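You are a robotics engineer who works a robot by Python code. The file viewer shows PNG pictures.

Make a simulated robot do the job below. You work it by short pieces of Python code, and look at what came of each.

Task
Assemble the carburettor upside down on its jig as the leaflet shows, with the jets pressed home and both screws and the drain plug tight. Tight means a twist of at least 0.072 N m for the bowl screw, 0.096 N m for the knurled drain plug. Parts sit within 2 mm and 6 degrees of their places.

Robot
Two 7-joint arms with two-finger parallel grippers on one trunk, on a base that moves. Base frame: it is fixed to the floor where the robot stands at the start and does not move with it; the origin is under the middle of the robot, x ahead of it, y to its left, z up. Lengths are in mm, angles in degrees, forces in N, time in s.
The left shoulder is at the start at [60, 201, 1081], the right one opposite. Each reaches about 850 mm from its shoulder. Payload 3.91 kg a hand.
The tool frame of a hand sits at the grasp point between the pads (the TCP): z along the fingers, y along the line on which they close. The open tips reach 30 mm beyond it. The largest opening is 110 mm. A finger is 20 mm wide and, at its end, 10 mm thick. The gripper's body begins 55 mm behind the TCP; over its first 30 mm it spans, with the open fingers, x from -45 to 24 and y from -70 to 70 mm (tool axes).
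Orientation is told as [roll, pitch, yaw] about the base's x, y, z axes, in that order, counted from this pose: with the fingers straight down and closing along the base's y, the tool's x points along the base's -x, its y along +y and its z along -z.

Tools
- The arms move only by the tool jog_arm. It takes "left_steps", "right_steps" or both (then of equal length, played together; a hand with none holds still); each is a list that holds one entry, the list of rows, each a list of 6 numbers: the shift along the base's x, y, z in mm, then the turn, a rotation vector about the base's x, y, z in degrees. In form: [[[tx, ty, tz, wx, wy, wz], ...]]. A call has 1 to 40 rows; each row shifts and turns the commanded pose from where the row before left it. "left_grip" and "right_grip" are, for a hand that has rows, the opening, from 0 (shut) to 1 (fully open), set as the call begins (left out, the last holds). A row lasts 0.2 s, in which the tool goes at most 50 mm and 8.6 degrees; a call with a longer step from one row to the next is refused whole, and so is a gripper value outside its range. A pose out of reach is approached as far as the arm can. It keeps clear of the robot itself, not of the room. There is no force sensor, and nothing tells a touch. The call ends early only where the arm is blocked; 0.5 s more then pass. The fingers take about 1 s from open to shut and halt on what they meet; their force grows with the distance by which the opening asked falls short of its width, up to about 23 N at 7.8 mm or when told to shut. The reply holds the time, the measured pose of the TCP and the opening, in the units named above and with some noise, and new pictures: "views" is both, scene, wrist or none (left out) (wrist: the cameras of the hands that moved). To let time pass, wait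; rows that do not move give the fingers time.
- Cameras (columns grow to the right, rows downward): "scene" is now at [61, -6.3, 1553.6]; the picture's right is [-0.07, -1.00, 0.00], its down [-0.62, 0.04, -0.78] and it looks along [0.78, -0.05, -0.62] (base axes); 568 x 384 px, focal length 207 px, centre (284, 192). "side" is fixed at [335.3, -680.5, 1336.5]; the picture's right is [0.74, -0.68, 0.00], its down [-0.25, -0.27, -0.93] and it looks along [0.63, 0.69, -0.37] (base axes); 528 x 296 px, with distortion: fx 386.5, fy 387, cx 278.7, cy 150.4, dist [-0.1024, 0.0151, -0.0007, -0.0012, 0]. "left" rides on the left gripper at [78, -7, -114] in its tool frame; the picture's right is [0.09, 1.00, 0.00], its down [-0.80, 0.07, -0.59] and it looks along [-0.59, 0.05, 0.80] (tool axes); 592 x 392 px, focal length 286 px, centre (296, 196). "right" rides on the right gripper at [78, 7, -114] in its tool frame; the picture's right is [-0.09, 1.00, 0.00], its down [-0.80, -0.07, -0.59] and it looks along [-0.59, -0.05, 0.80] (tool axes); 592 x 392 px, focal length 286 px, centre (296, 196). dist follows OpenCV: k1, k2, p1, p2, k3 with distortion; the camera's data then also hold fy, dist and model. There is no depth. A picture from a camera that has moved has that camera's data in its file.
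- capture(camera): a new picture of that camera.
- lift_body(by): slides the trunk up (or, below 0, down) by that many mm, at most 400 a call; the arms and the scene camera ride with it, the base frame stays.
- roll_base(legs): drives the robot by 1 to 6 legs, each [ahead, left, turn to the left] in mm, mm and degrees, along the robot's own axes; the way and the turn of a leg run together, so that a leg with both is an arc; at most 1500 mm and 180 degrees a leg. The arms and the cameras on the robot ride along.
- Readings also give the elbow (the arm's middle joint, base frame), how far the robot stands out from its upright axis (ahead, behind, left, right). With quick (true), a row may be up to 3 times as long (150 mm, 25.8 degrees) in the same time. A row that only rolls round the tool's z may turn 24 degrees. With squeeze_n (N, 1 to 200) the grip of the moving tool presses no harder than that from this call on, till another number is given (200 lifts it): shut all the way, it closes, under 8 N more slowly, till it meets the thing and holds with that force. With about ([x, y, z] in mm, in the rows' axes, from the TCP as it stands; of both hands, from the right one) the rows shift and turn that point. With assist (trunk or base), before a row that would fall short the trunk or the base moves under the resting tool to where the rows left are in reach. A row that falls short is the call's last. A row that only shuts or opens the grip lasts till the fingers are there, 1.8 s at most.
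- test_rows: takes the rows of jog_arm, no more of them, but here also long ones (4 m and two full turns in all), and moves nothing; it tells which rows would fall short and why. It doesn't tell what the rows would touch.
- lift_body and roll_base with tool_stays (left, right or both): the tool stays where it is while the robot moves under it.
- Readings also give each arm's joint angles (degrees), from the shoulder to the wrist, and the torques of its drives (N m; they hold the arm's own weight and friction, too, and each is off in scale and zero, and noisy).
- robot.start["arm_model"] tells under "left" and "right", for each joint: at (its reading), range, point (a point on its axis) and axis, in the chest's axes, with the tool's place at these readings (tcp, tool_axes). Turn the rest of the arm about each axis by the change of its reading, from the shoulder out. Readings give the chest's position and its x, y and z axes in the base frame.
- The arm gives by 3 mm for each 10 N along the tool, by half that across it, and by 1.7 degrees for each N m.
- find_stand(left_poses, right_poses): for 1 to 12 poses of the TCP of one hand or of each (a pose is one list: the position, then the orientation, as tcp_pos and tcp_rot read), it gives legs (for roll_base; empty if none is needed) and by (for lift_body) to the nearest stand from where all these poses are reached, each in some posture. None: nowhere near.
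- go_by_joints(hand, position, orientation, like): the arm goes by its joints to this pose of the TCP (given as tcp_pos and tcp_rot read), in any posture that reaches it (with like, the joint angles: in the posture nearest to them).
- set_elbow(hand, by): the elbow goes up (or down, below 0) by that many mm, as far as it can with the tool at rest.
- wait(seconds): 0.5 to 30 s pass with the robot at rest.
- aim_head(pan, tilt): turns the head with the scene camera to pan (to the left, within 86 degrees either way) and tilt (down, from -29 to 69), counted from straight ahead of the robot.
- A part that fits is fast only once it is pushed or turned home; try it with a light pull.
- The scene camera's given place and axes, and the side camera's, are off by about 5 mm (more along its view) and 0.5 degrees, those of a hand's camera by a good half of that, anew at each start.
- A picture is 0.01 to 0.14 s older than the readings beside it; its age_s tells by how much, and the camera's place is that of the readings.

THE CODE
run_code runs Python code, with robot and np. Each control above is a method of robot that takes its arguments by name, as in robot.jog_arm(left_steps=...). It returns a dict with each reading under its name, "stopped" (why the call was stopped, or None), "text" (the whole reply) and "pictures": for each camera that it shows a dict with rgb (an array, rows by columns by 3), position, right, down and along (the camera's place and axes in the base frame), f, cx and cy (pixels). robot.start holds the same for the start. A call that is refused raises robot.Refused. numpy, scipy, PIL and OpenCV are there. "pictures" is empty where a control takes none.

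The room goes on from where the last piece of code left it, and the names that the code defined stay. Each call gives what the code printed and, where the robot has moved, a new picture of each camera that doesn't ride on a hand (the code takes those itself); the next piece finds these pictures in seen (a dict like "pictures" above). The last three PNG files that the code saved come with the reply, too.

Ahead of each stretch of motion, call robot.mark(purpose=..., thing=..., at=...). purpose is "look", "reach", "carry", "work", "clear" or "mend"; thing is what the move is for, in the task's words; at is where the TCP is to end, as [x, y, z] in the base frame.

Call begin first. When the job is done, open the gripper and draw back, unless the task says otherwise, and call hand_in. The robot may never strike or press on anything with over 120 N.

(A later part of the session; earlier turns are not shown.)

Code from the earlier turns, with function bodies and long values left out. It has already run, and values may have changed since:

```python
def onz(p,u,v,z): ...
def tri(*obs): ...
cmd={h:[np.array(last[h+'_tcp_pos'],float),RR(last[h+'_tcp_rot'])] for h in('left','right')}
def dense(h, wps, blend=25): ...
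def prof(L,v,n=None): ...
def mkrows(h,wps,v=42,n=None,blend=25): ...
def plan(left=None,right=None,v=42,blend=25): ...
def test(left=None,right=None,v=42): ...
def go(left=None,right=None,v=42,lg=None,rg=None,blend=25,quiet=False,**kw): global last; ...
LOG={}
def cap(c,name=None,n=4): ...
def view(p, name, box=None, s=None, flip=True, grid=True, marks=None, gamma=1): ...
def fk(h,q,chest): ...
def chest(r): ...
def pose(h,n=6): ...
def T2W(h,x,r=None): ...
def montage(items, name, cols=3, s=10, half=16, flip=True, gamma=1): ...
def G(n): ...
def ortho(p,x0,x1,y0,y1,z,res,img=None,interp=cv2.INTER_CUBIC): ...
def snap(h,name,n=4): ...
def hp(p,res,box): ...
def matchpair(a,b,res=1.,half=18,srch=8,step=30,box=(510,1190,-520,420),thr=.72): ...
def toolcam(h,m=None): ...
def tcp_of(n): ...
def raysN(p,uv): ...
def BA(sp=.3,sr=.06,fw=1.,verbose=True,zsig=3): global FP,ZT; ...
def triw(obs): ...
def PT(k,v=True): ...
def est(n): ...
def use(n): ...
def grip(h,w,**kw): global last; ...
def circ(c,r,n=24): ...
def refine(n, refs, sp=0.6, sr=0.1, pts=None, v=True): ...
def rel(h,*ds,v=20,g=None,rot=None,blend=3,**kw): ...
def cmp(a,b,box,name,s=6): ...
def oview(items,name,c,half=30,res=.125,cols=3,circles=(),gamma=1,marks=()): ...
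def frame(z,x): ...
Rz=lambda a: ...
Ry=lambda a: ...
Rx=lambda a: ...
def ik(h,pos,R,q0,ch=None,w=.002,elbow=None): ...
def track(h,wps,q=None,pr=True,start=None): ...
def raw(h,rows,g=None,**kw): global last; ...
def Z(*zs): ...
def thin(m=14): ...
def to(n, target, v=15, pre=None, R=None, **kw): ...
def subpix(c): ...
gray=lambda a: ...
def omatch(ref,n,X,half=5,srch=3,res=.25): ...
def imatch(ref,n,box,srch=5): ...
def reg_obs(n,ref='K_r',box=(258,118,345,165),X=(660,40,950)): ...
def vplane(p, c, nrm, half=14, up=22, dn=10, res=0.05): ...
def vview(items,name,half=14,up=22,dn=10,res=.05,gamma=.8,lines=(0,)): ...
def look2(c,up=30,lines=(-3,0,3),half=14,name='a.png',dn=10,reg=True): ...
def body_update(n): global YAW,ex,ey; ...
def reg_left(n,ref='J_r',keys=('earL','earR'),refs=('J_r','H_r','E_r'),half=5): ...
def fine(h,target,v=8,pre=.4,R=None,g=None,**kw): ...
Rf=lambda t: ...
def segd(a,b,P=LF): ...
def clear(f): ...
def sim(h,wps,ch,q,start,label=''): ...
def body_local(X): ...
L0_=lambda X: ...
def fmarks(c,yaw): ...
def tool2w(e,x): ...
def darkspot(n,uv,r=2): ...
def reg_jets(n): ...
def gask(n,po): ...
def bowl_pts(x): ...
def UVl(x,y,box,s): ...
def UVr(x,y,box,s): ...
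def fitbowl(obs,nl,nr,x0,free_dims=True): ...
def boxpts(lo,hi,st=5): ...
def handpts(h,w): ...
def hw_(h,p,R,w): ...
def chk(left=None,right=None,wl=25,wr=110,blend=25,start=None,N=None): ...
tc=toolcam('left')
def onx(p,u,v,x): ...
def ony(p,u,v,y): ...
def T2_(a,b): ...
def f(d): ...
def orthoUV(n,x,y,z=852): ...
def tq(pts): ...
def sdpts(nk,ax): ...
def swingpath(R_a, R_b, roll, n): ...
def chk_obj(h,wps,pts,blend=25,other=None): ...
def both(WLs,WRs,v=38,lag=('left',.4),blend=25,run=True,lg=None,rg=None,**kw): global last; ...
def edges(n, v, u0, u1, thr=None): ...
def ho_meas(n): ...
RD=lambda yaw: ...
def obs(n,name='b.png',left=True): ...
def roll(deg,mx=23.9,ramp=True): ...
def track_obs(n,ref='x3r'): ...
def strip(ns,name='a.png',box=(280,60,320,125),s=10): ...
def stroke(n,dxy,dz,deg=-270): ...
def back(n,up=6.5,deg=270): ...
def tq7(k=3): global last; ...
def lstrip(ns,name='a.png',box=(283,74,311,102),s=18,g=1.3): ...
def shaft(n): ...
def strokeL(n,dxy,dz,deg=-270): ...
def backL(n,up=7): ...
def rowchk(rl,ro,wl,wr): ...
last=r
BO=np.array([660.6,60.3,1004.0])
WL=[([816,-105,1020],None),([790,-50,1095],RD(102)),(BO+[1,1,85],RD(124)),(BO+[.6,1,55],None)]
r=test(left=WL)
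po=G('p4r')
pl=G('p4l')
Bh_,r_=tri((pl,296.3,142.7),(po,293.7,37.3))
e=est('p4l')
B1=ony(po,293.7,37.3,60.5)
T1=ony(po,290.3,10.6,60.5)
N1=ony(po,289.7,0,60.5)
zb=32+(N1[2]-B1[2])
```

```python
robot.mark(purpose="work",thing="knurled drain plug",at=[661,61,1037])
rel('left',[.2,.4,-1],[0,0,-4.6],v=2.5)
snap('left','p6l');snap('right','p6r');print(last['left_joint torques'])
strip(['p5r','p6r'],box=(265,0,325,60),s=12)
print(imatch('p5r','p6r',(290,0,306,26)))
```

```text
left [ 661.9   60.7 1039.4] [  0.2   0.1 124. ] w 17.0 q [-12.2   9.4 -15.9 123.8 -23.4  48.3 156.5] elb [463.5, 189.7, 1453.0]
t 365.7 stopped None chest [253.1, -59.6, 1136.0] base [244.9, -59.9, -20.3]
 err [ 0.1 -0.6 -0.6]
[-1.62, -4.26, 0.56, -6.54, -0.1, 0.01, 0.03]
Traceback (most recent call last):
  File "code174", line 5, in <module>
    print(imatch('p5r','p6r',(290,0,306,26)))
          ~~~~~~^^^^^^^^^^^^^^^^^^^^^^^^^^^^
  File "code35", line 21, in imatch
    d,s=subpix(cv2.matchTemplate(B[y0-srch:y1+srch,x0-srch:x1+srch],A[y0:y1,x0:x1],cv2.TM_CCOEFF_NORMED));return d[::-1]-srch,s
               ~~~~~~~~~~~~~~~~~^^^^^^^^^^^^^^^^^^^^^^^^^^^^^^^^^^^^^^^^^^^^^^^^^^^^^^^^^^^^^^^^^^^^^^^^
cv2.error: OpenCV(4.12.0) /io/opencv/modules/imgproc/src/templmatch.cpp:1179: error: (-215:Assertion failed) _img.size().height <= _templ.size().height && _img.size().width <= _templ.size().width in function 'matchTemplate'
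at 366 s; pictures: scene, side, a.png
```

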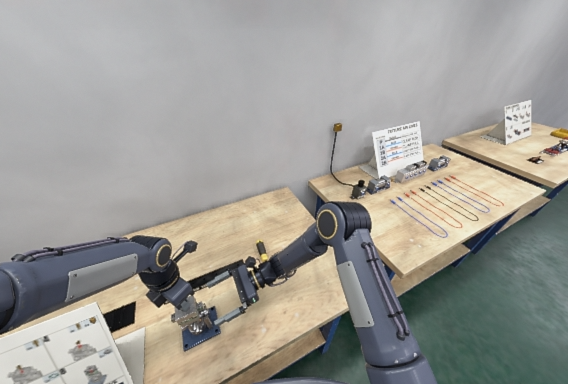

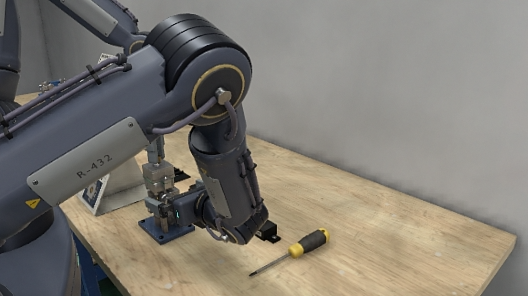

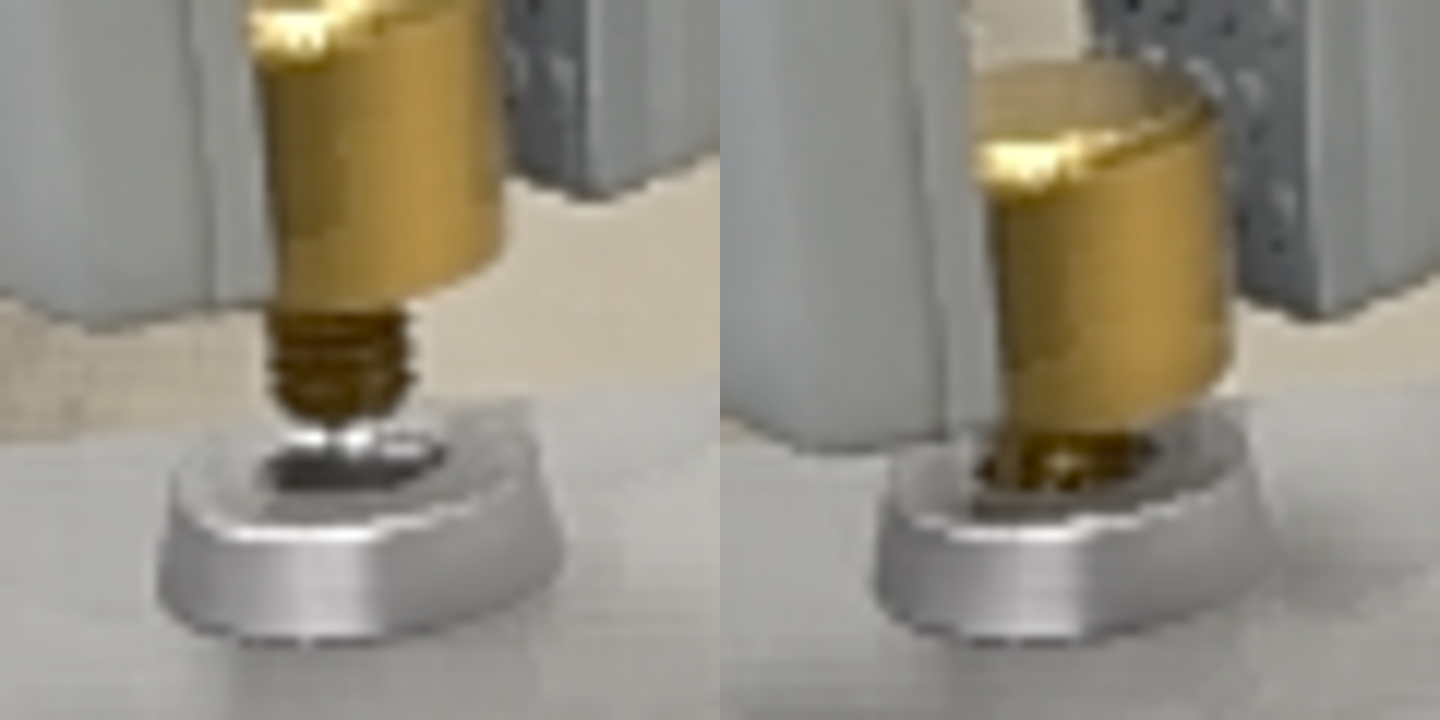

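```python
def gapv(n):
    a=LOG[n]['rgb'].astype(float);y=(a[...,0]-a[...,2])[:,291:297].mean(1);R_=a[:,291:297,0].mean(1)
    g=R_[2:]-R_[:-2];g=np.r_[0,g,0];i=22+g[22:43].argmin();vb=i+.5*(g[i-1]-g[i+1])/(g[i-1]-2*g[i]+g[i+1])
    g2=np.r_[0,y[2:]-y[:-2],0];j=2+g2[2:20].argmax();vt=j+.5*(g2[j-1]-g2[j+1])/(g2[j-1]-2*g2[j]+g2[j+1])
    d,s=imatch('p5r',n,(275,46,314,72));print(n,'head bottom v',round(vb,2),'top',round(vt,2),'bowl shift',np.round(d,2).tolist(),round(float(s),2))
raw('left',Z(-.7,-.7,-.5))
snap('right','p7r');print(last['left_joint torques'],cmd['left'][0]);gapv('p6r');gapv('p7r')
strip(['p6r','p7r'],box=(265,0,325,60),s=12)
```

```text
left [ 661.8   60.5 1039.4] [  0.2   0.1 124.1] w 17.0 q [-12.3   9.5 -15.9 123.7 -23.4  48.3 156.6] elb [461.3, 187.0, 1453.2]
t 366.4 stopped None chest [252.7, -59.6, 1136.1] base [244.9, -59.9, -20.3]
[-2.35, -2.46, 0.84, -4.72, -0.01, -0.32, 0.13] [ 661.8   61.3 1038.1]
p6r head bottom v 35.37 top 10.21 bowl shift [-1.99, -0.03] 0.96
p7r head bottom v 36.74 top 11.01 bowl shift [0.9, 0.03] 0.97
at 366 s; pictures: scene, side, a.png
```

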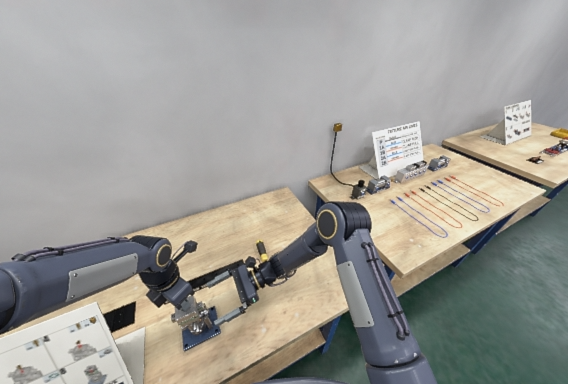

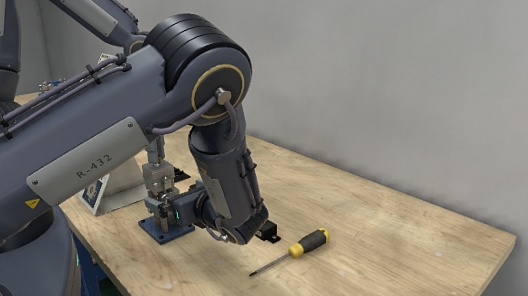

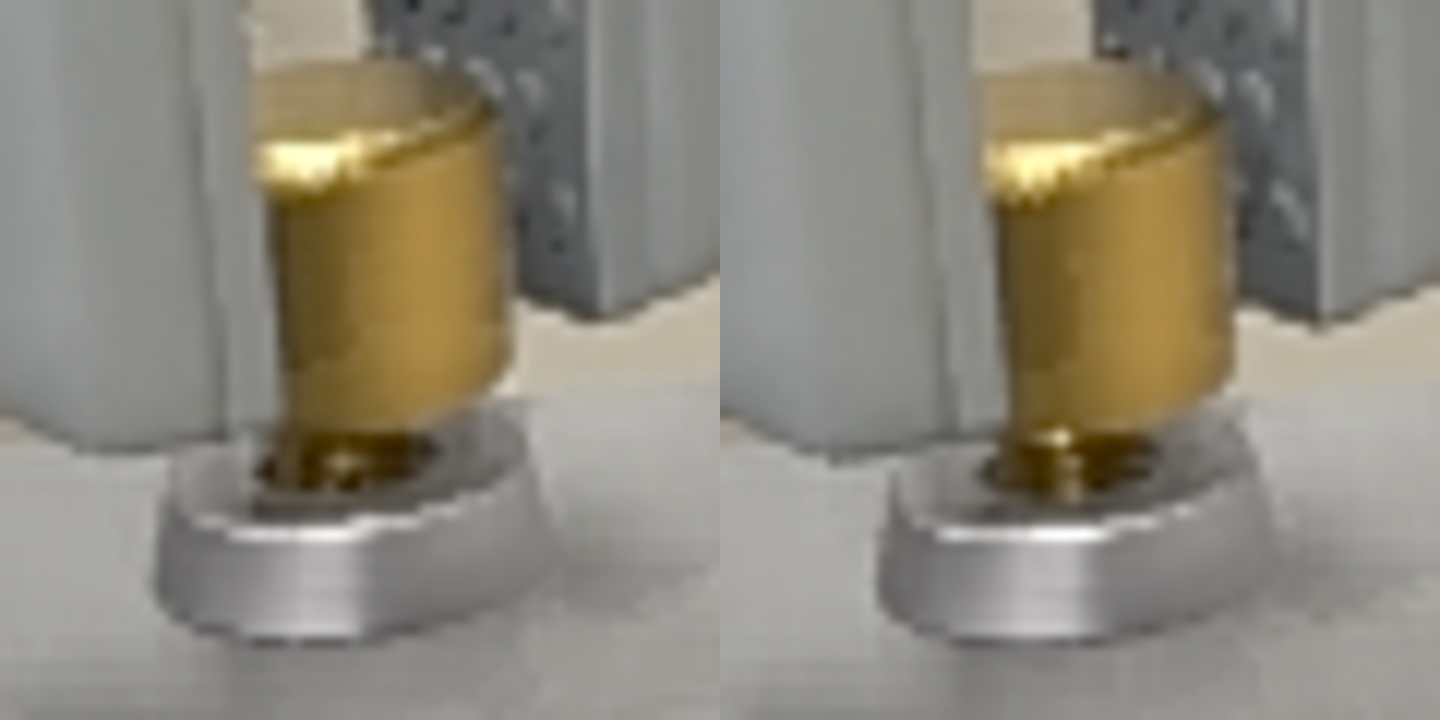

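```python
rows=roll(-318);print(robot.test_rows(left_steps=[rows])['text'])
raw('left',rows);snap('right','p8r');snap('left','p8l');print(last['left_joint torques']);gapv('p8r')
strip(['p7r','p8r'],box=(265,0,325,60),s=12);view(G('p8l'),'b.png',box=(270,125,325,190),s=12)
```

```text
every row is in reach
left [ 660.7   59.9 1038.2] [ -0.1  -0.1 166.1] w 17.0 q [  16.8    9.7   16.   123.8  -30.1   50.6 -154.7] elb [469.1, 211.7, 1445.3]
t 369.8 stopped None chest [252.9, -59.4, 1136.0] base [244.9, -59.9, -20.3]
[-1.91, -4.52, 1.5, -5.44, 0.01, -0.11, 0.11]
p8r head bottom v 39.25 top 8.83 bowl shift [2.5, 0.06] 0.92
at 370 s; pictures: scene, side, a.png, b.png
```

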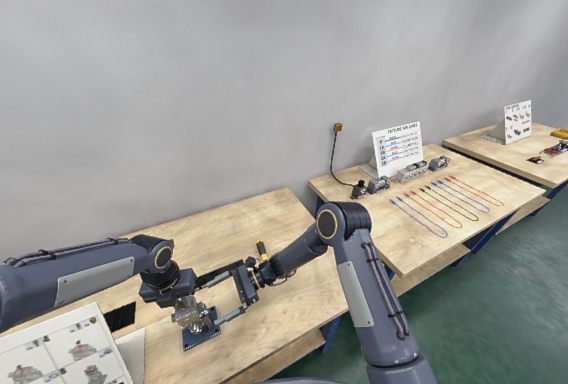

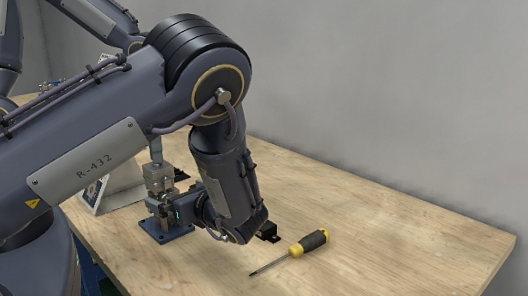

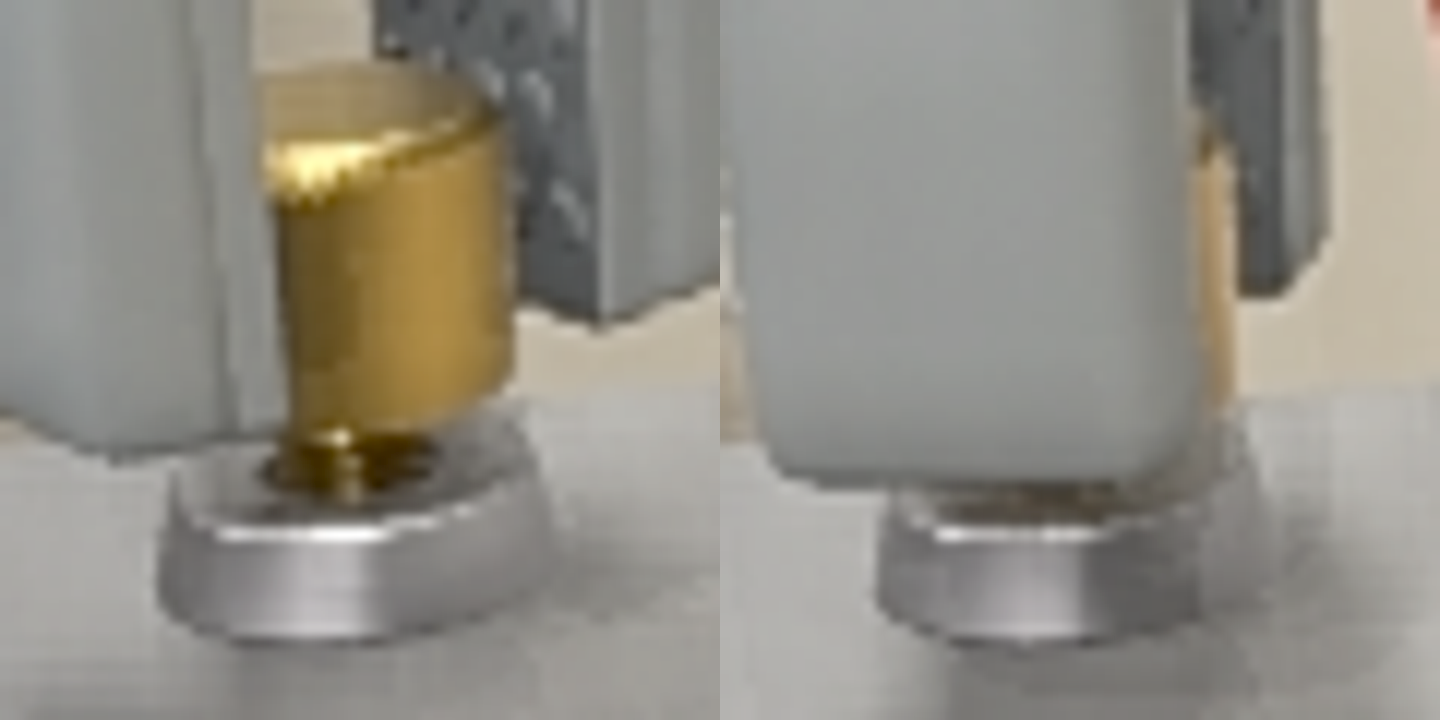

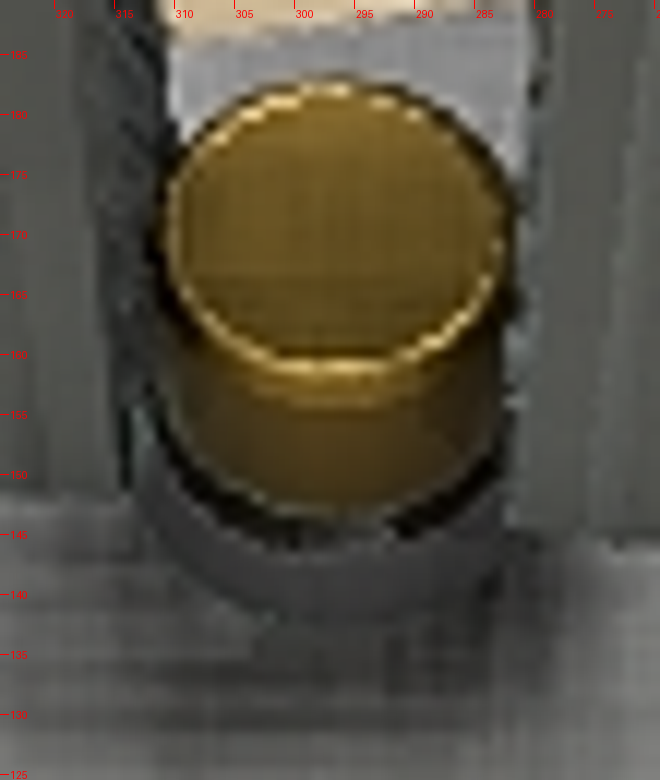

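```python
def plugback(n,deg=318,dz=0):
    raw('left',Z(dz,0)+roll(deg),g=26);snap('right',n+'r');snap('left',n+'l');gapv(n+'r');print(last['left_joint torques'],cmd['left'][0])
    view(G(n+'l'),'b.png',box=(270,135,325,190),s=14,marks=[(296.6,169.9)])
plugback('p9')
strip(['p7r','p9r'],box=(265,0,325,60),s=12)
```

```text
left [ 660.3   60.8 1036.7] [  0.3  -0.1 124.1] w 25.8 q [-10.6  10.  -14.4 123.9 -23.7  47.9 157. ] elb [466.4, 185.0, 1449.1]
t 375.0 stopped None chest [253.0, -59.5, 1136.5] base [244.9, -59.9, -20.3]
p9r head bottom v 38.88 top 7.16 bowl shift [0.73, 0.01] 0.97
[-2.7, -3.72, 1.11, -5.83, -0.05, -0.13, 0.11] [ 661.8   61.3 1038.1]
at 375 s; pictures: scene, side, b.png, a.png
```

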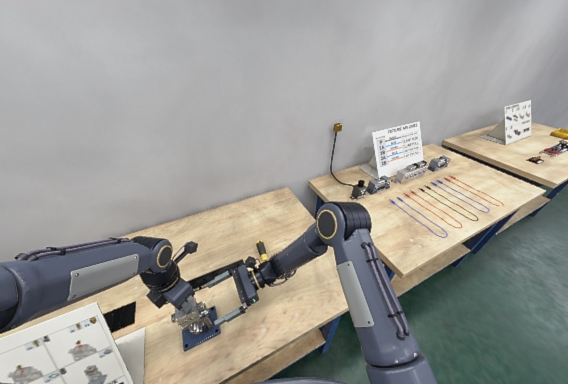

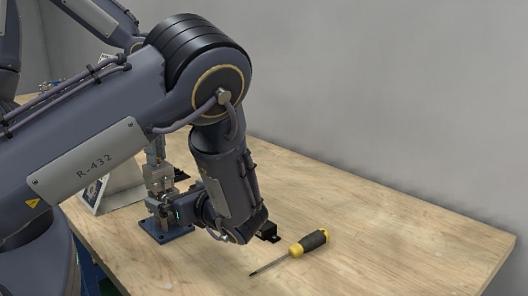

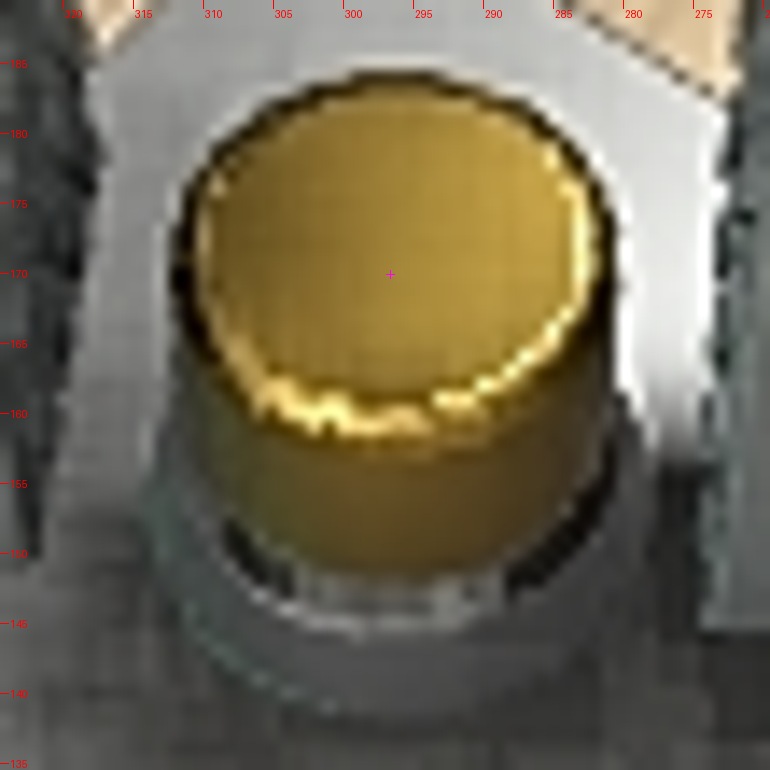

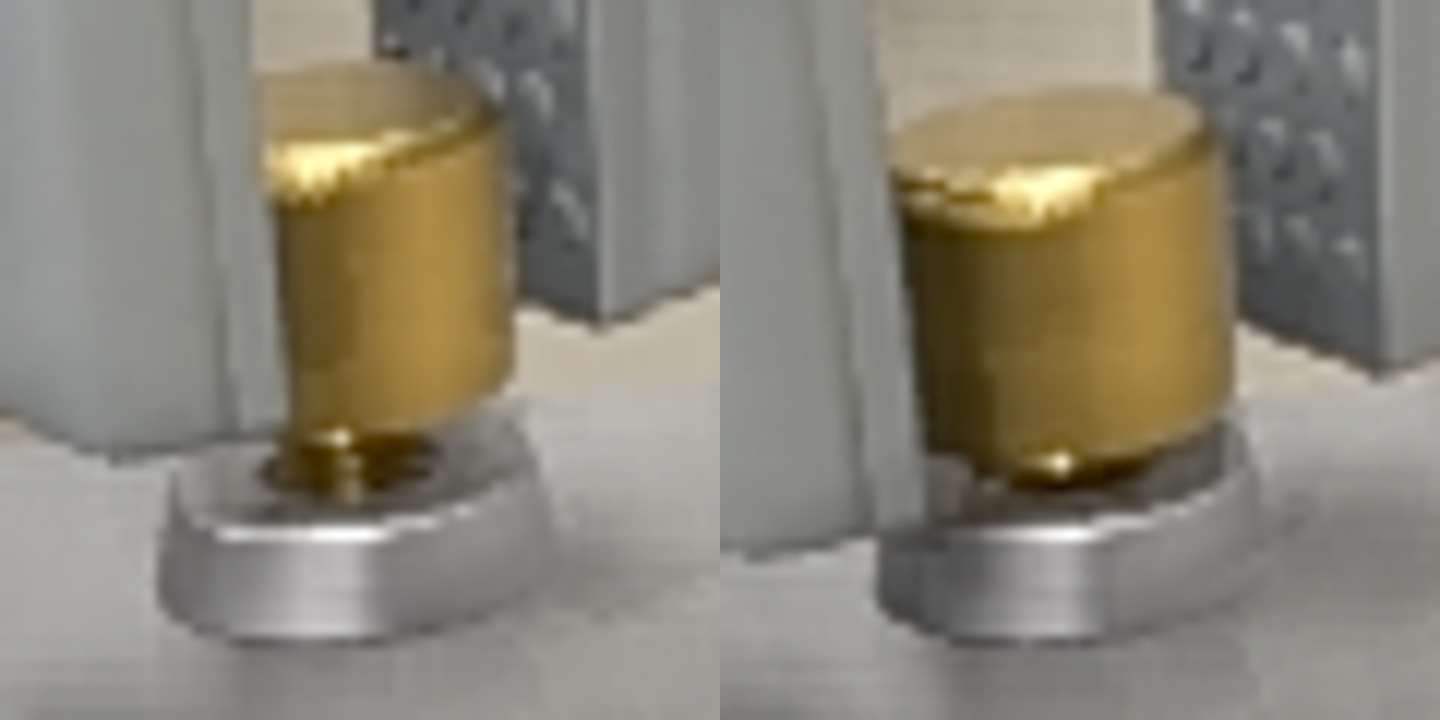

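```python
def pluggrip(d):
    raw('left',[[d[0],d[1],d[2],0,0,0]]+Z(0,0),g=0)
    if last['left_gripper_width']>17.6: grip('left',0)
pluggrip([-.2,.3,.9])
raw('left',Z(-1.2)+roll(-318));print(last['left_joint torques'])
plugback('p10')
strip(['p9r','p10r'],box=(265,0,325,60),s=12)
```

```text
left [ 660.5   59.7 1037.9] [  0.3  -0.1 124.1] w 16.1 q [-10.7   9.8 -14.3 123.8 -23.6  48.2 156.9] elb [465.9, 186.8, 1454.0]
t 376.2 stopped None chest [253.0, -59.5, 1136.5] base [244.9, -59.9, -20.3]
left [ 660.8   60.8 1037.2] [  0.    0.2 166.2] w 16.1 q [  18.4    9.9   17.5  124.2  -30.6   50.  -154.2] elb [473.2, 213.0, 1443.2]
t 379.8 stopped None chest [253.0, -59.4, 1136.5] base [244.9, -59.9, -20.3]
[-2.24, -5.17, 1.74, -6.42, 0.08, 0.05, 0.04]
left [ 660.7   60.5 1037.2] [  0.1   0.3 124.2] w 26.4 q [-13.9  10.  -17.9 124.1 -23.1  47.3 156.7] elb [462.6, 183.6, 1455.4]
t 383.8 stopped None chest [253.0, -59.5, 1136.5] base [244.9, -59.9, -20.3]
p10r head bottom v 40.77 top 9.28 bowl shift [1.89, 0.02] 0.95
[-2.8, -4.0, 0.92, -6.06, -0.03, -0.11, 0.04] [ 661.6   61.6 1037.8]
at 384 s; pictures: scene, side, b.png, a.png
```

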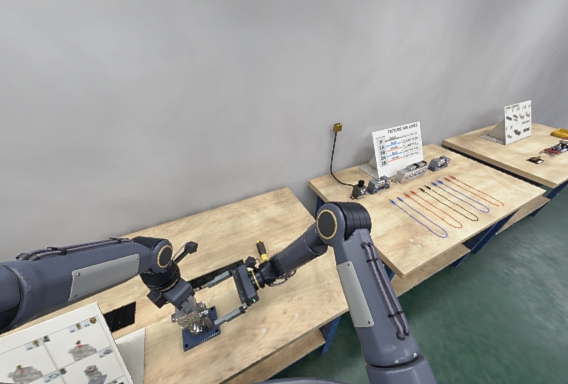

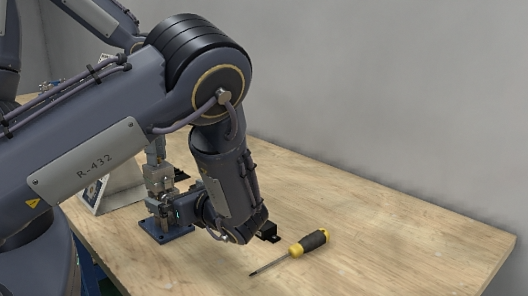

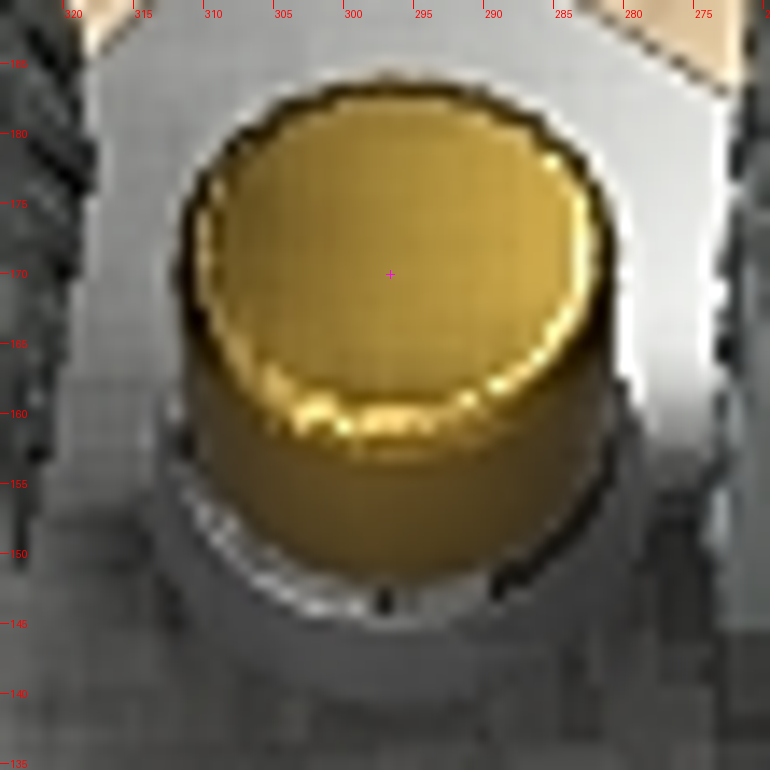

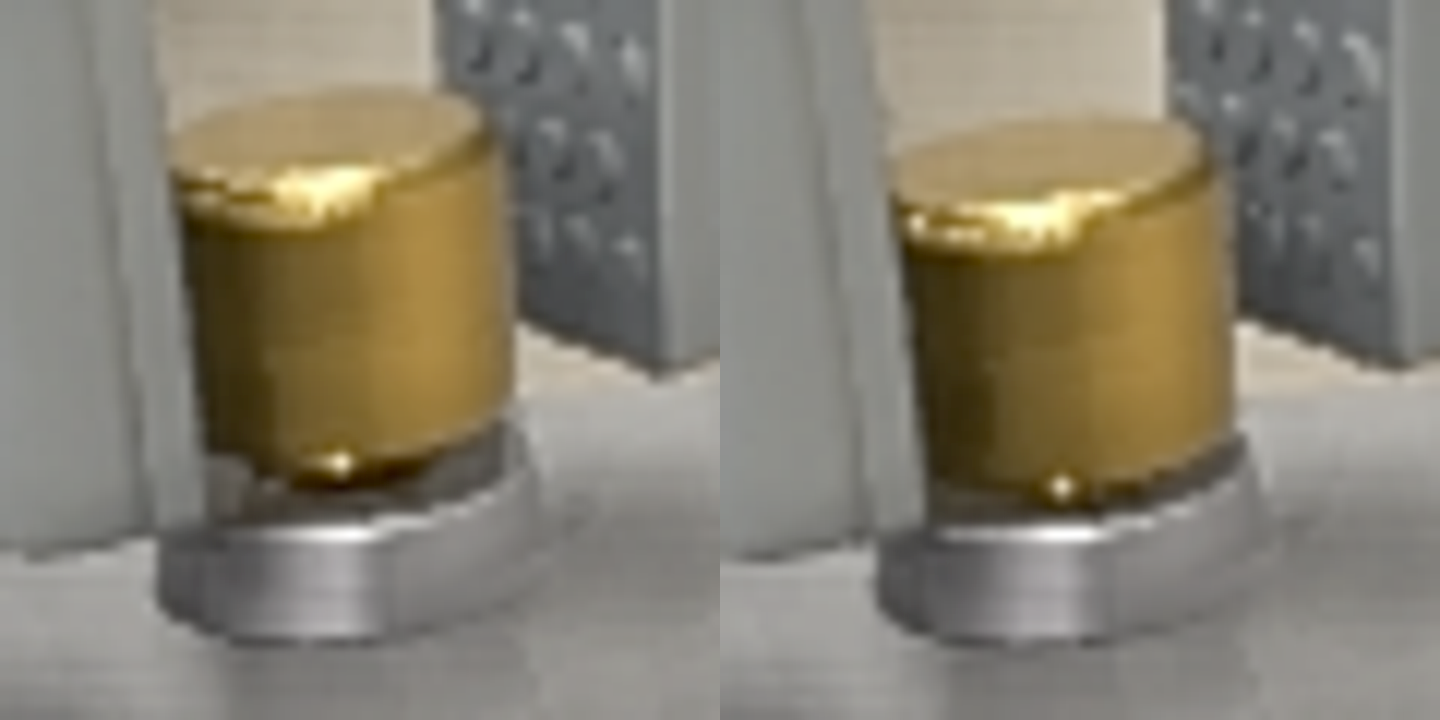

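```python
pluggrip([-.2,.3,.3])
raw('left',Z(-1.2)+roll(-318));print(last['left_joint torques'])
if last['left_joint torques'][6]>-.04:
    plugback('p11');strip(['p10r','p11r'],box=(265,0,325,60),s=12)
```

```text
left [ 660.8   60.5 1037.5] [  0.2   0.2 123.8] w 16.4 q [-13.8  10.  -17.8 124.1 -23.1  47.4 156.2] elb [464.5, 184.1, 1454.5]
t 384.9 stopped None chest [253.0, -59.5, 1136.5] base [244.9, -59.9, -20.3]
left [ 661.2   60.9 1035.2] [  0.3   0.2 165.8] w 16.4 q [  20.2    9.9   19.2  124.3  -30.9   49.8 -154.4] elb [472.0, 214.0, 1440.7]
t 388.5 stopped None chest [253.2, -59.6, 1135.9] base [244.9, -59.9, -20.3]
[-1.88, -5.54, 1.39, -5.32, 0.04, 0.65, 0.06]
left [ 661.    61.4 1035.4] [  0.2   0.  124. ] w 25.7 q [-11.9   9.9 -16.  124.  -23.5  47.7 156.5] elb [462.6, 186.0, 1452.2]
t 392.8 stopped None chest [253.0, -59.5, 1135.9] base [244.9, -59.9, -20.3]
p11r head bottom v 21.56 top 11.34 bowl shift [0.7, 0.01] 0.97
[-2.47, -4.16, 1.25, -5.71, -0.03, 0.09, 0.03] [ 661.4   61.9 1036.9]
at 393 s; pictures: scene, side, b.png, a.png
```

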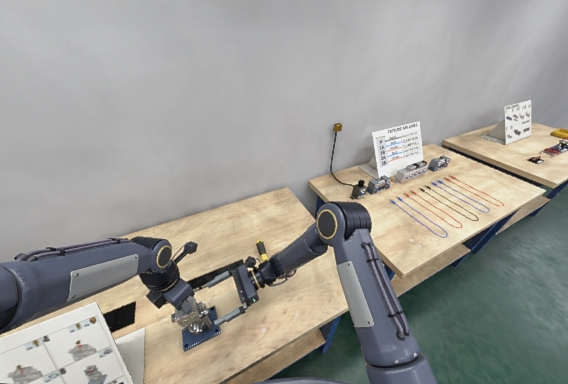

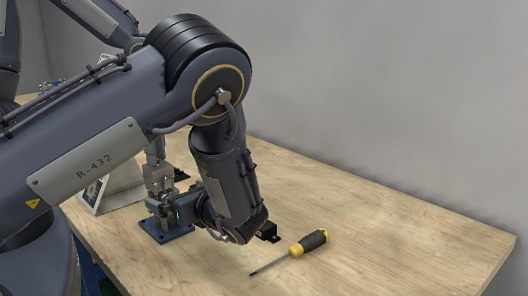

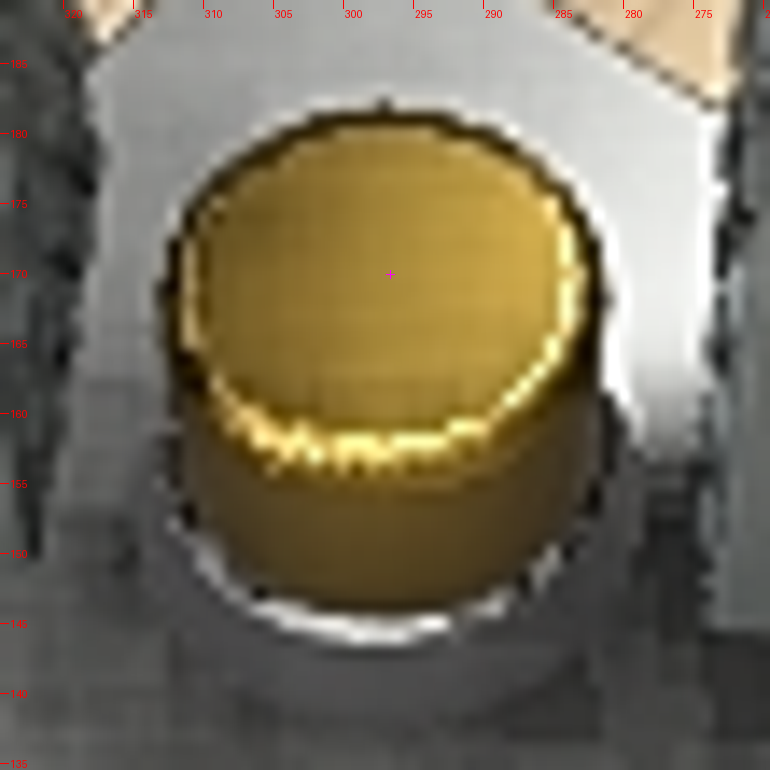

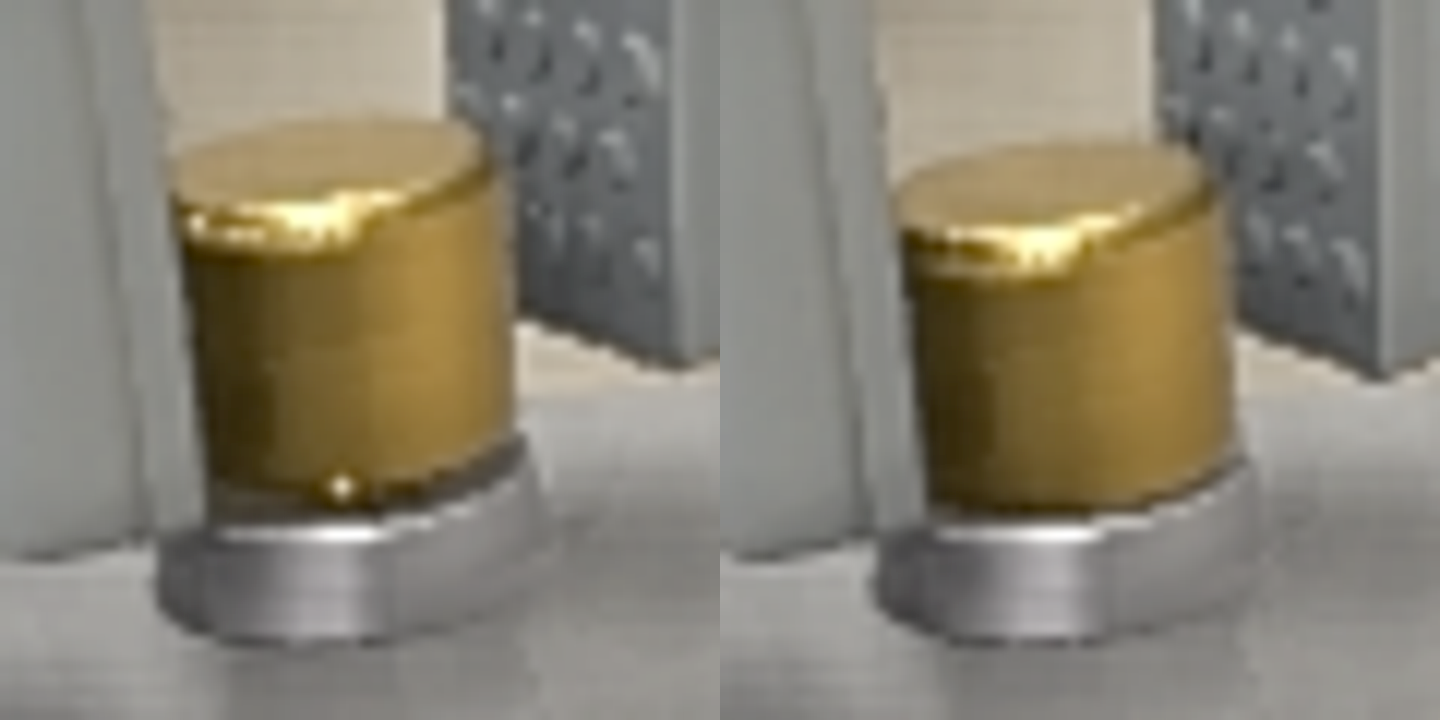

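```python
pluggrip([-.1,-.5,.2])
raw('left',Z(-.9)+roll(-66));tot=66;V=[(tot,last['left_joint torques'][6])]
while tot<300 and V[-1][1]>-.14:
    r=robot.jog_arm(left_steps=[[[0,0,0,0,0,-10.],[0,0,0,0,0,-6.]]]);last=r;tot+=16;cmd['left'][1]=Rz(-16)@cmd['left'][1]
    V.append((tot,r['left_joint torques'][6]));print(tot,r['t'],r['left_tcp_pos'],r['left_tcp_rot'],r['left_joint torques'],r['left_gripper_width'])
    if len(V)>5 and np.mean([v for _,v in V[-4:]])<-.08: break
snap('left','p12l');snap('right','p12r');print(V)
strip(['p11r','p12r'],box=(245,0,345,180),s=6);view(G('p12l'),'b.png',box=(240,100,350,220),s=8)
```

```text
left [ 660.8   61.3 1035.7] [  0.4  -0.1 124.1] w 16.5 q [-11.9   9.9 -15.9 124.  -23.4  47.8 156.4] elb [462.6, 186.0, 1452.2]
t 393.9 stopped None chest [253.0, -59.5, 1135.9] base [244.9, -59.9, -20.3]
left [ 661.7   59.2 1036.3] [ 0.2 -0.3 57.9] w 16.6 q [ -5.9   9.8  -8.7 124.1 -25.6  48.3  92.9] elb [465.6, 192.2, 1451.4]
t 395.3 stopped None chest [252.9, -59.4, 1135.9] base [244.9, -59.9, -20.3]
82 396.0 [661.5, 59.1, 1036.3] [0.2, -0.1, 42.1] [-2.0, -4.11, 1.28, -4.02, 0.13, 0.24, 0.02] 16.6
98 396.7 [661.6, 59.1, 1036.2] [0.2, -0.3, 25.7] [-1.92, -3.55, 1.24, -5.12, 0.12, 0.2, 0.03] 16.6
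114 397.4 [661.7, 59.2, 1036.1] [0.2, -0.1, 10.0] [-1.8, -4.12, 1.27, -3.87, 0.03, 0.5, -0.05] 16.6
130 398.1 [661.7, 59.2, 1036.0] [0.1, -0.2, -5.6] [-1.99, -4.08, 1.24, -3.38, 0.03, 0.69, -0.17] 16.5
[(66, 0.06), (82, 0.02), (98, 0.03), (114, -0.05), (130, -0.17)]
at 398 s; pictures: scene, side, a.png, b.png
```

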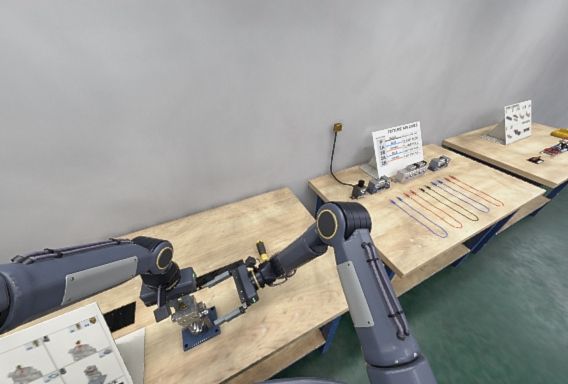

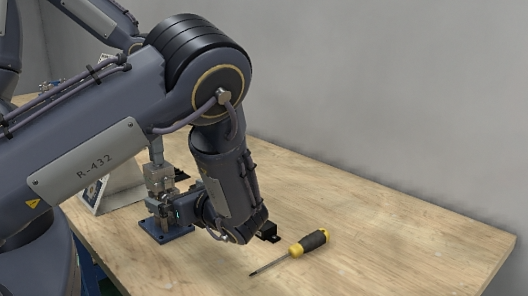

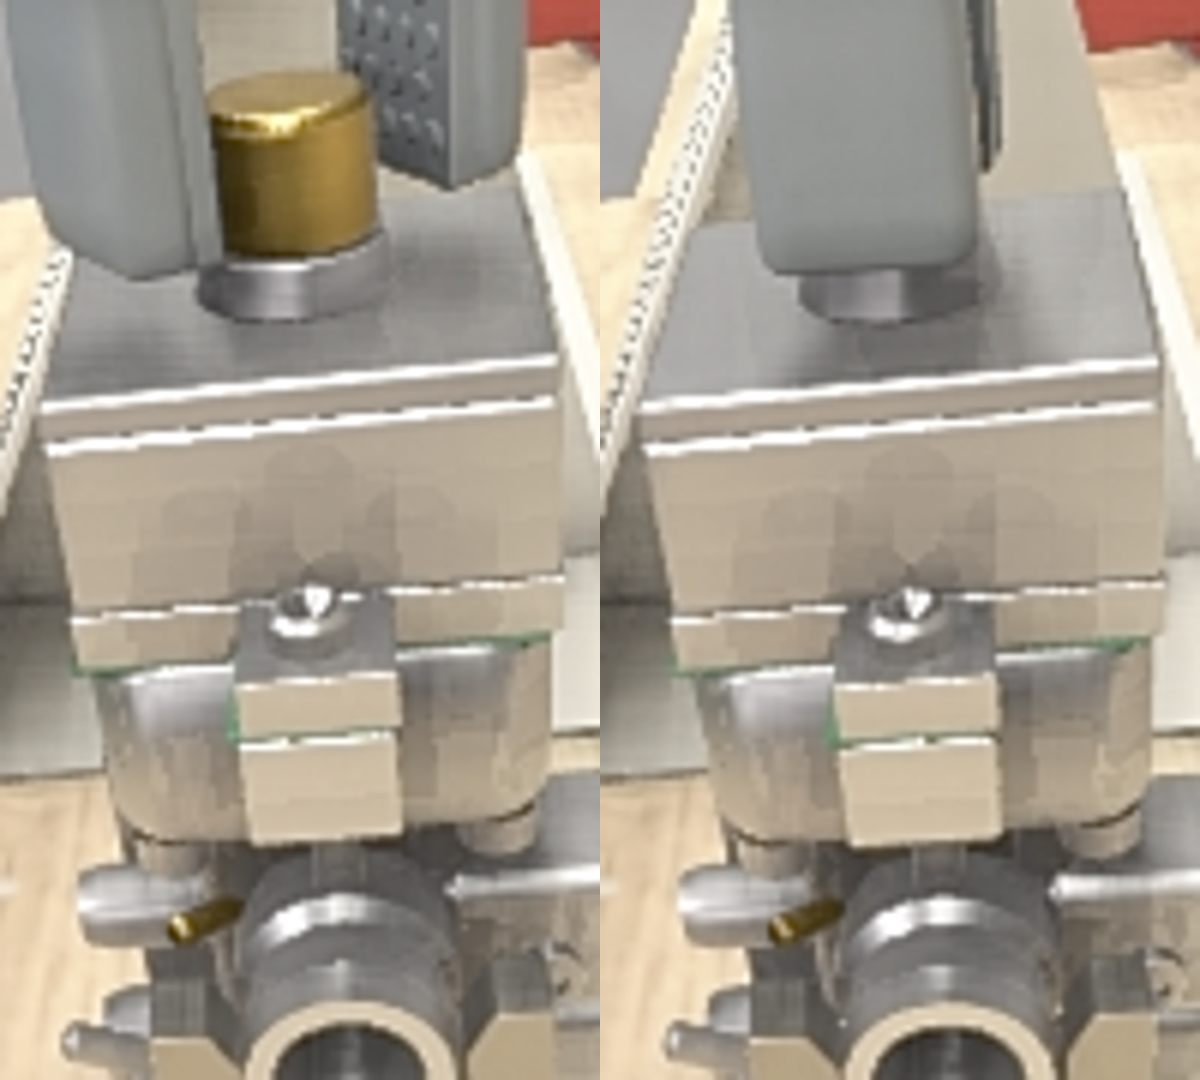

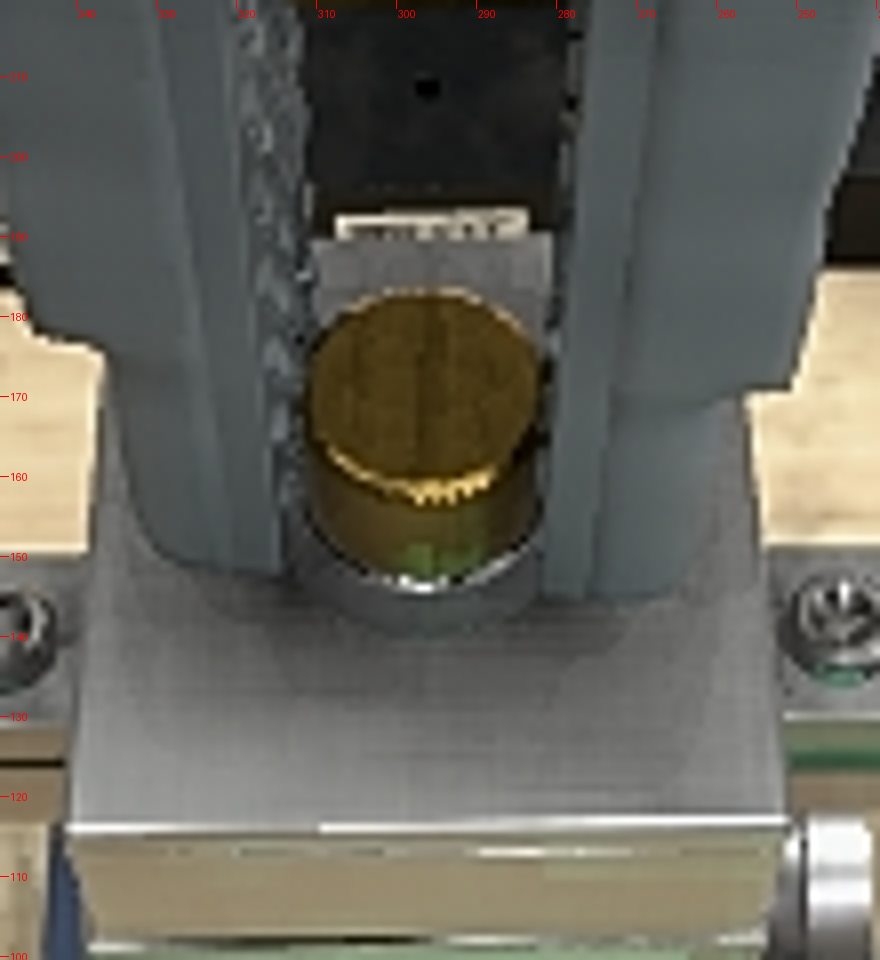

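```python
snap('left','p13l',n=8)
view(G('p13l'),'a.png',box=(225,115,375,165),s=9,gamma=.8)
oview([('p13l',981.2),('z1l',981.2),('z3l',981.2),('y17l',981.2),('s9l',984)],'b.png',[659.9,95.2],half=9,res=.05,cols=5)
oview([('p13l',981.2),('z1l',981.2),('z3l',981.2),('x20l',981.2),('t6l',984)],'c.png',[660.6,26],half=9,res=.05,cols=5)
```

```text
at 398 s; pictures: a.png, b.png, c.png
```

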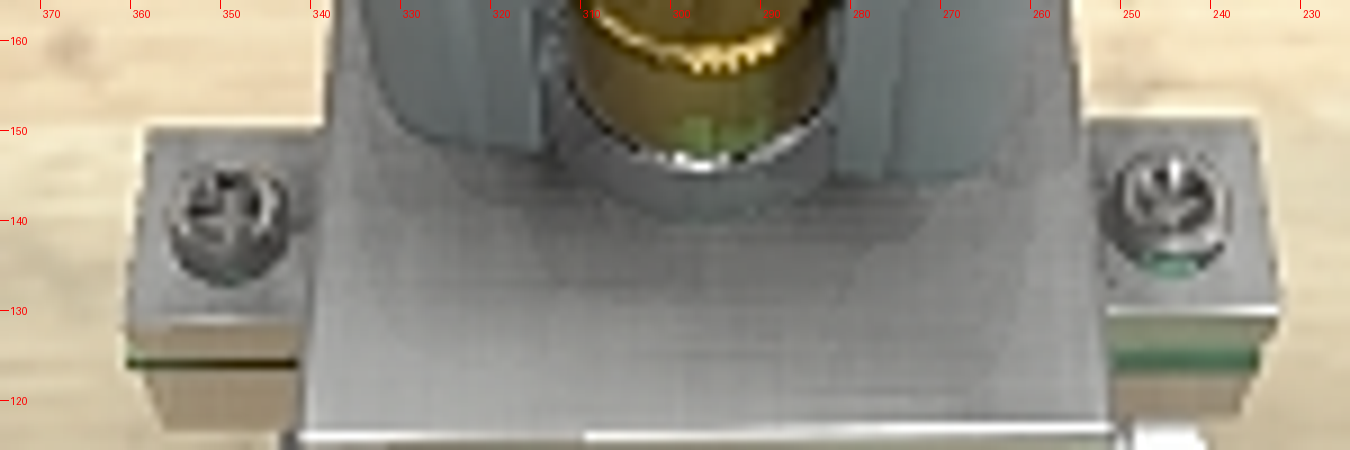

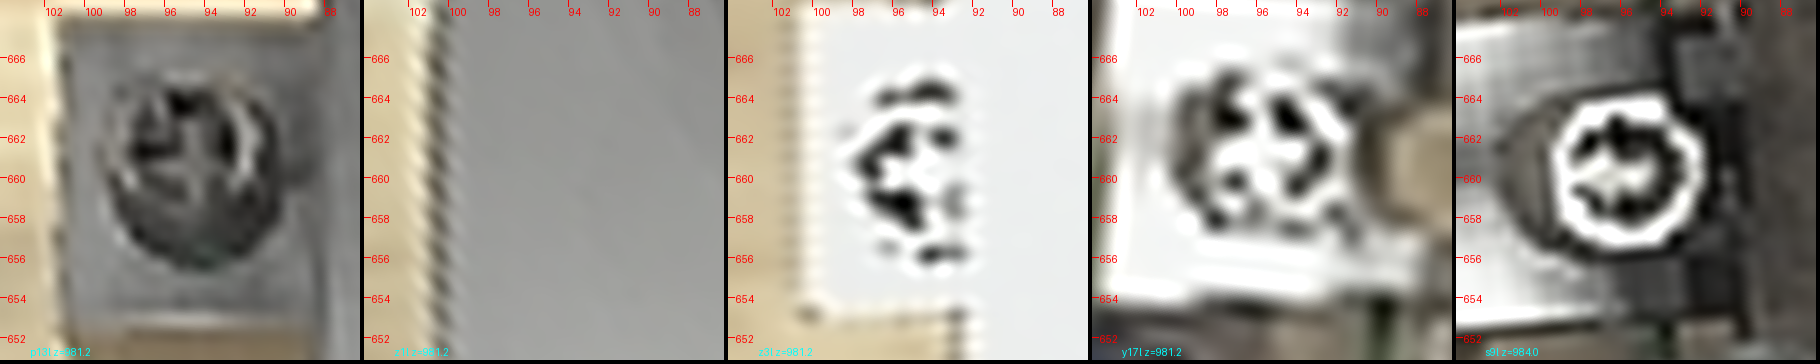

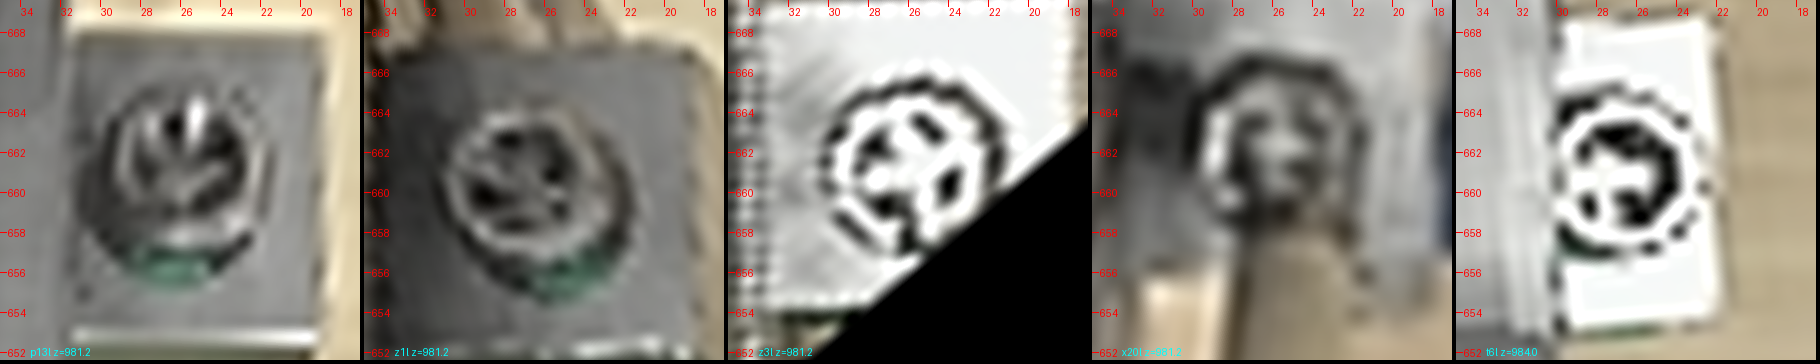

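```python
for i in range(3):
    r=robot.jog_arm(left_steps=[[[0,0,0,0,0,-6.],[0,0,0,0,0,-4.]]]);last=r;tot+=10;cmd['left'][1]=Rz(-10)@cmd['left'][1]
    V.append((tot,r['left_joint torques'][6]));print(tot,r['t'],r['left_tcp_pos'],r['left_tcp_rot'],r['left_joint torques'],r['left_gripper_width'])
    if V[-1][1]<-.2 or (i>=1 and V[-1][1]<-.1 and V[-2][1]<-.1): break
snap('left','p14l');snap('right','p14r')
strip(['p12r','p14r'],box=(245,0,345,180),s=6);view(G('p14l'),'b.png',box=(225,100,375,200),s=8)
```

```text
140 398.7 [661.8, 59.2, 1036.0] [0.2, 0.2, -15.7] [-2.0, -4.07, 1.43, -4.26, 0.03, 0.47, -0.23] 16.6
at 399 s; pictures: scene, side, a.png, b.png
```

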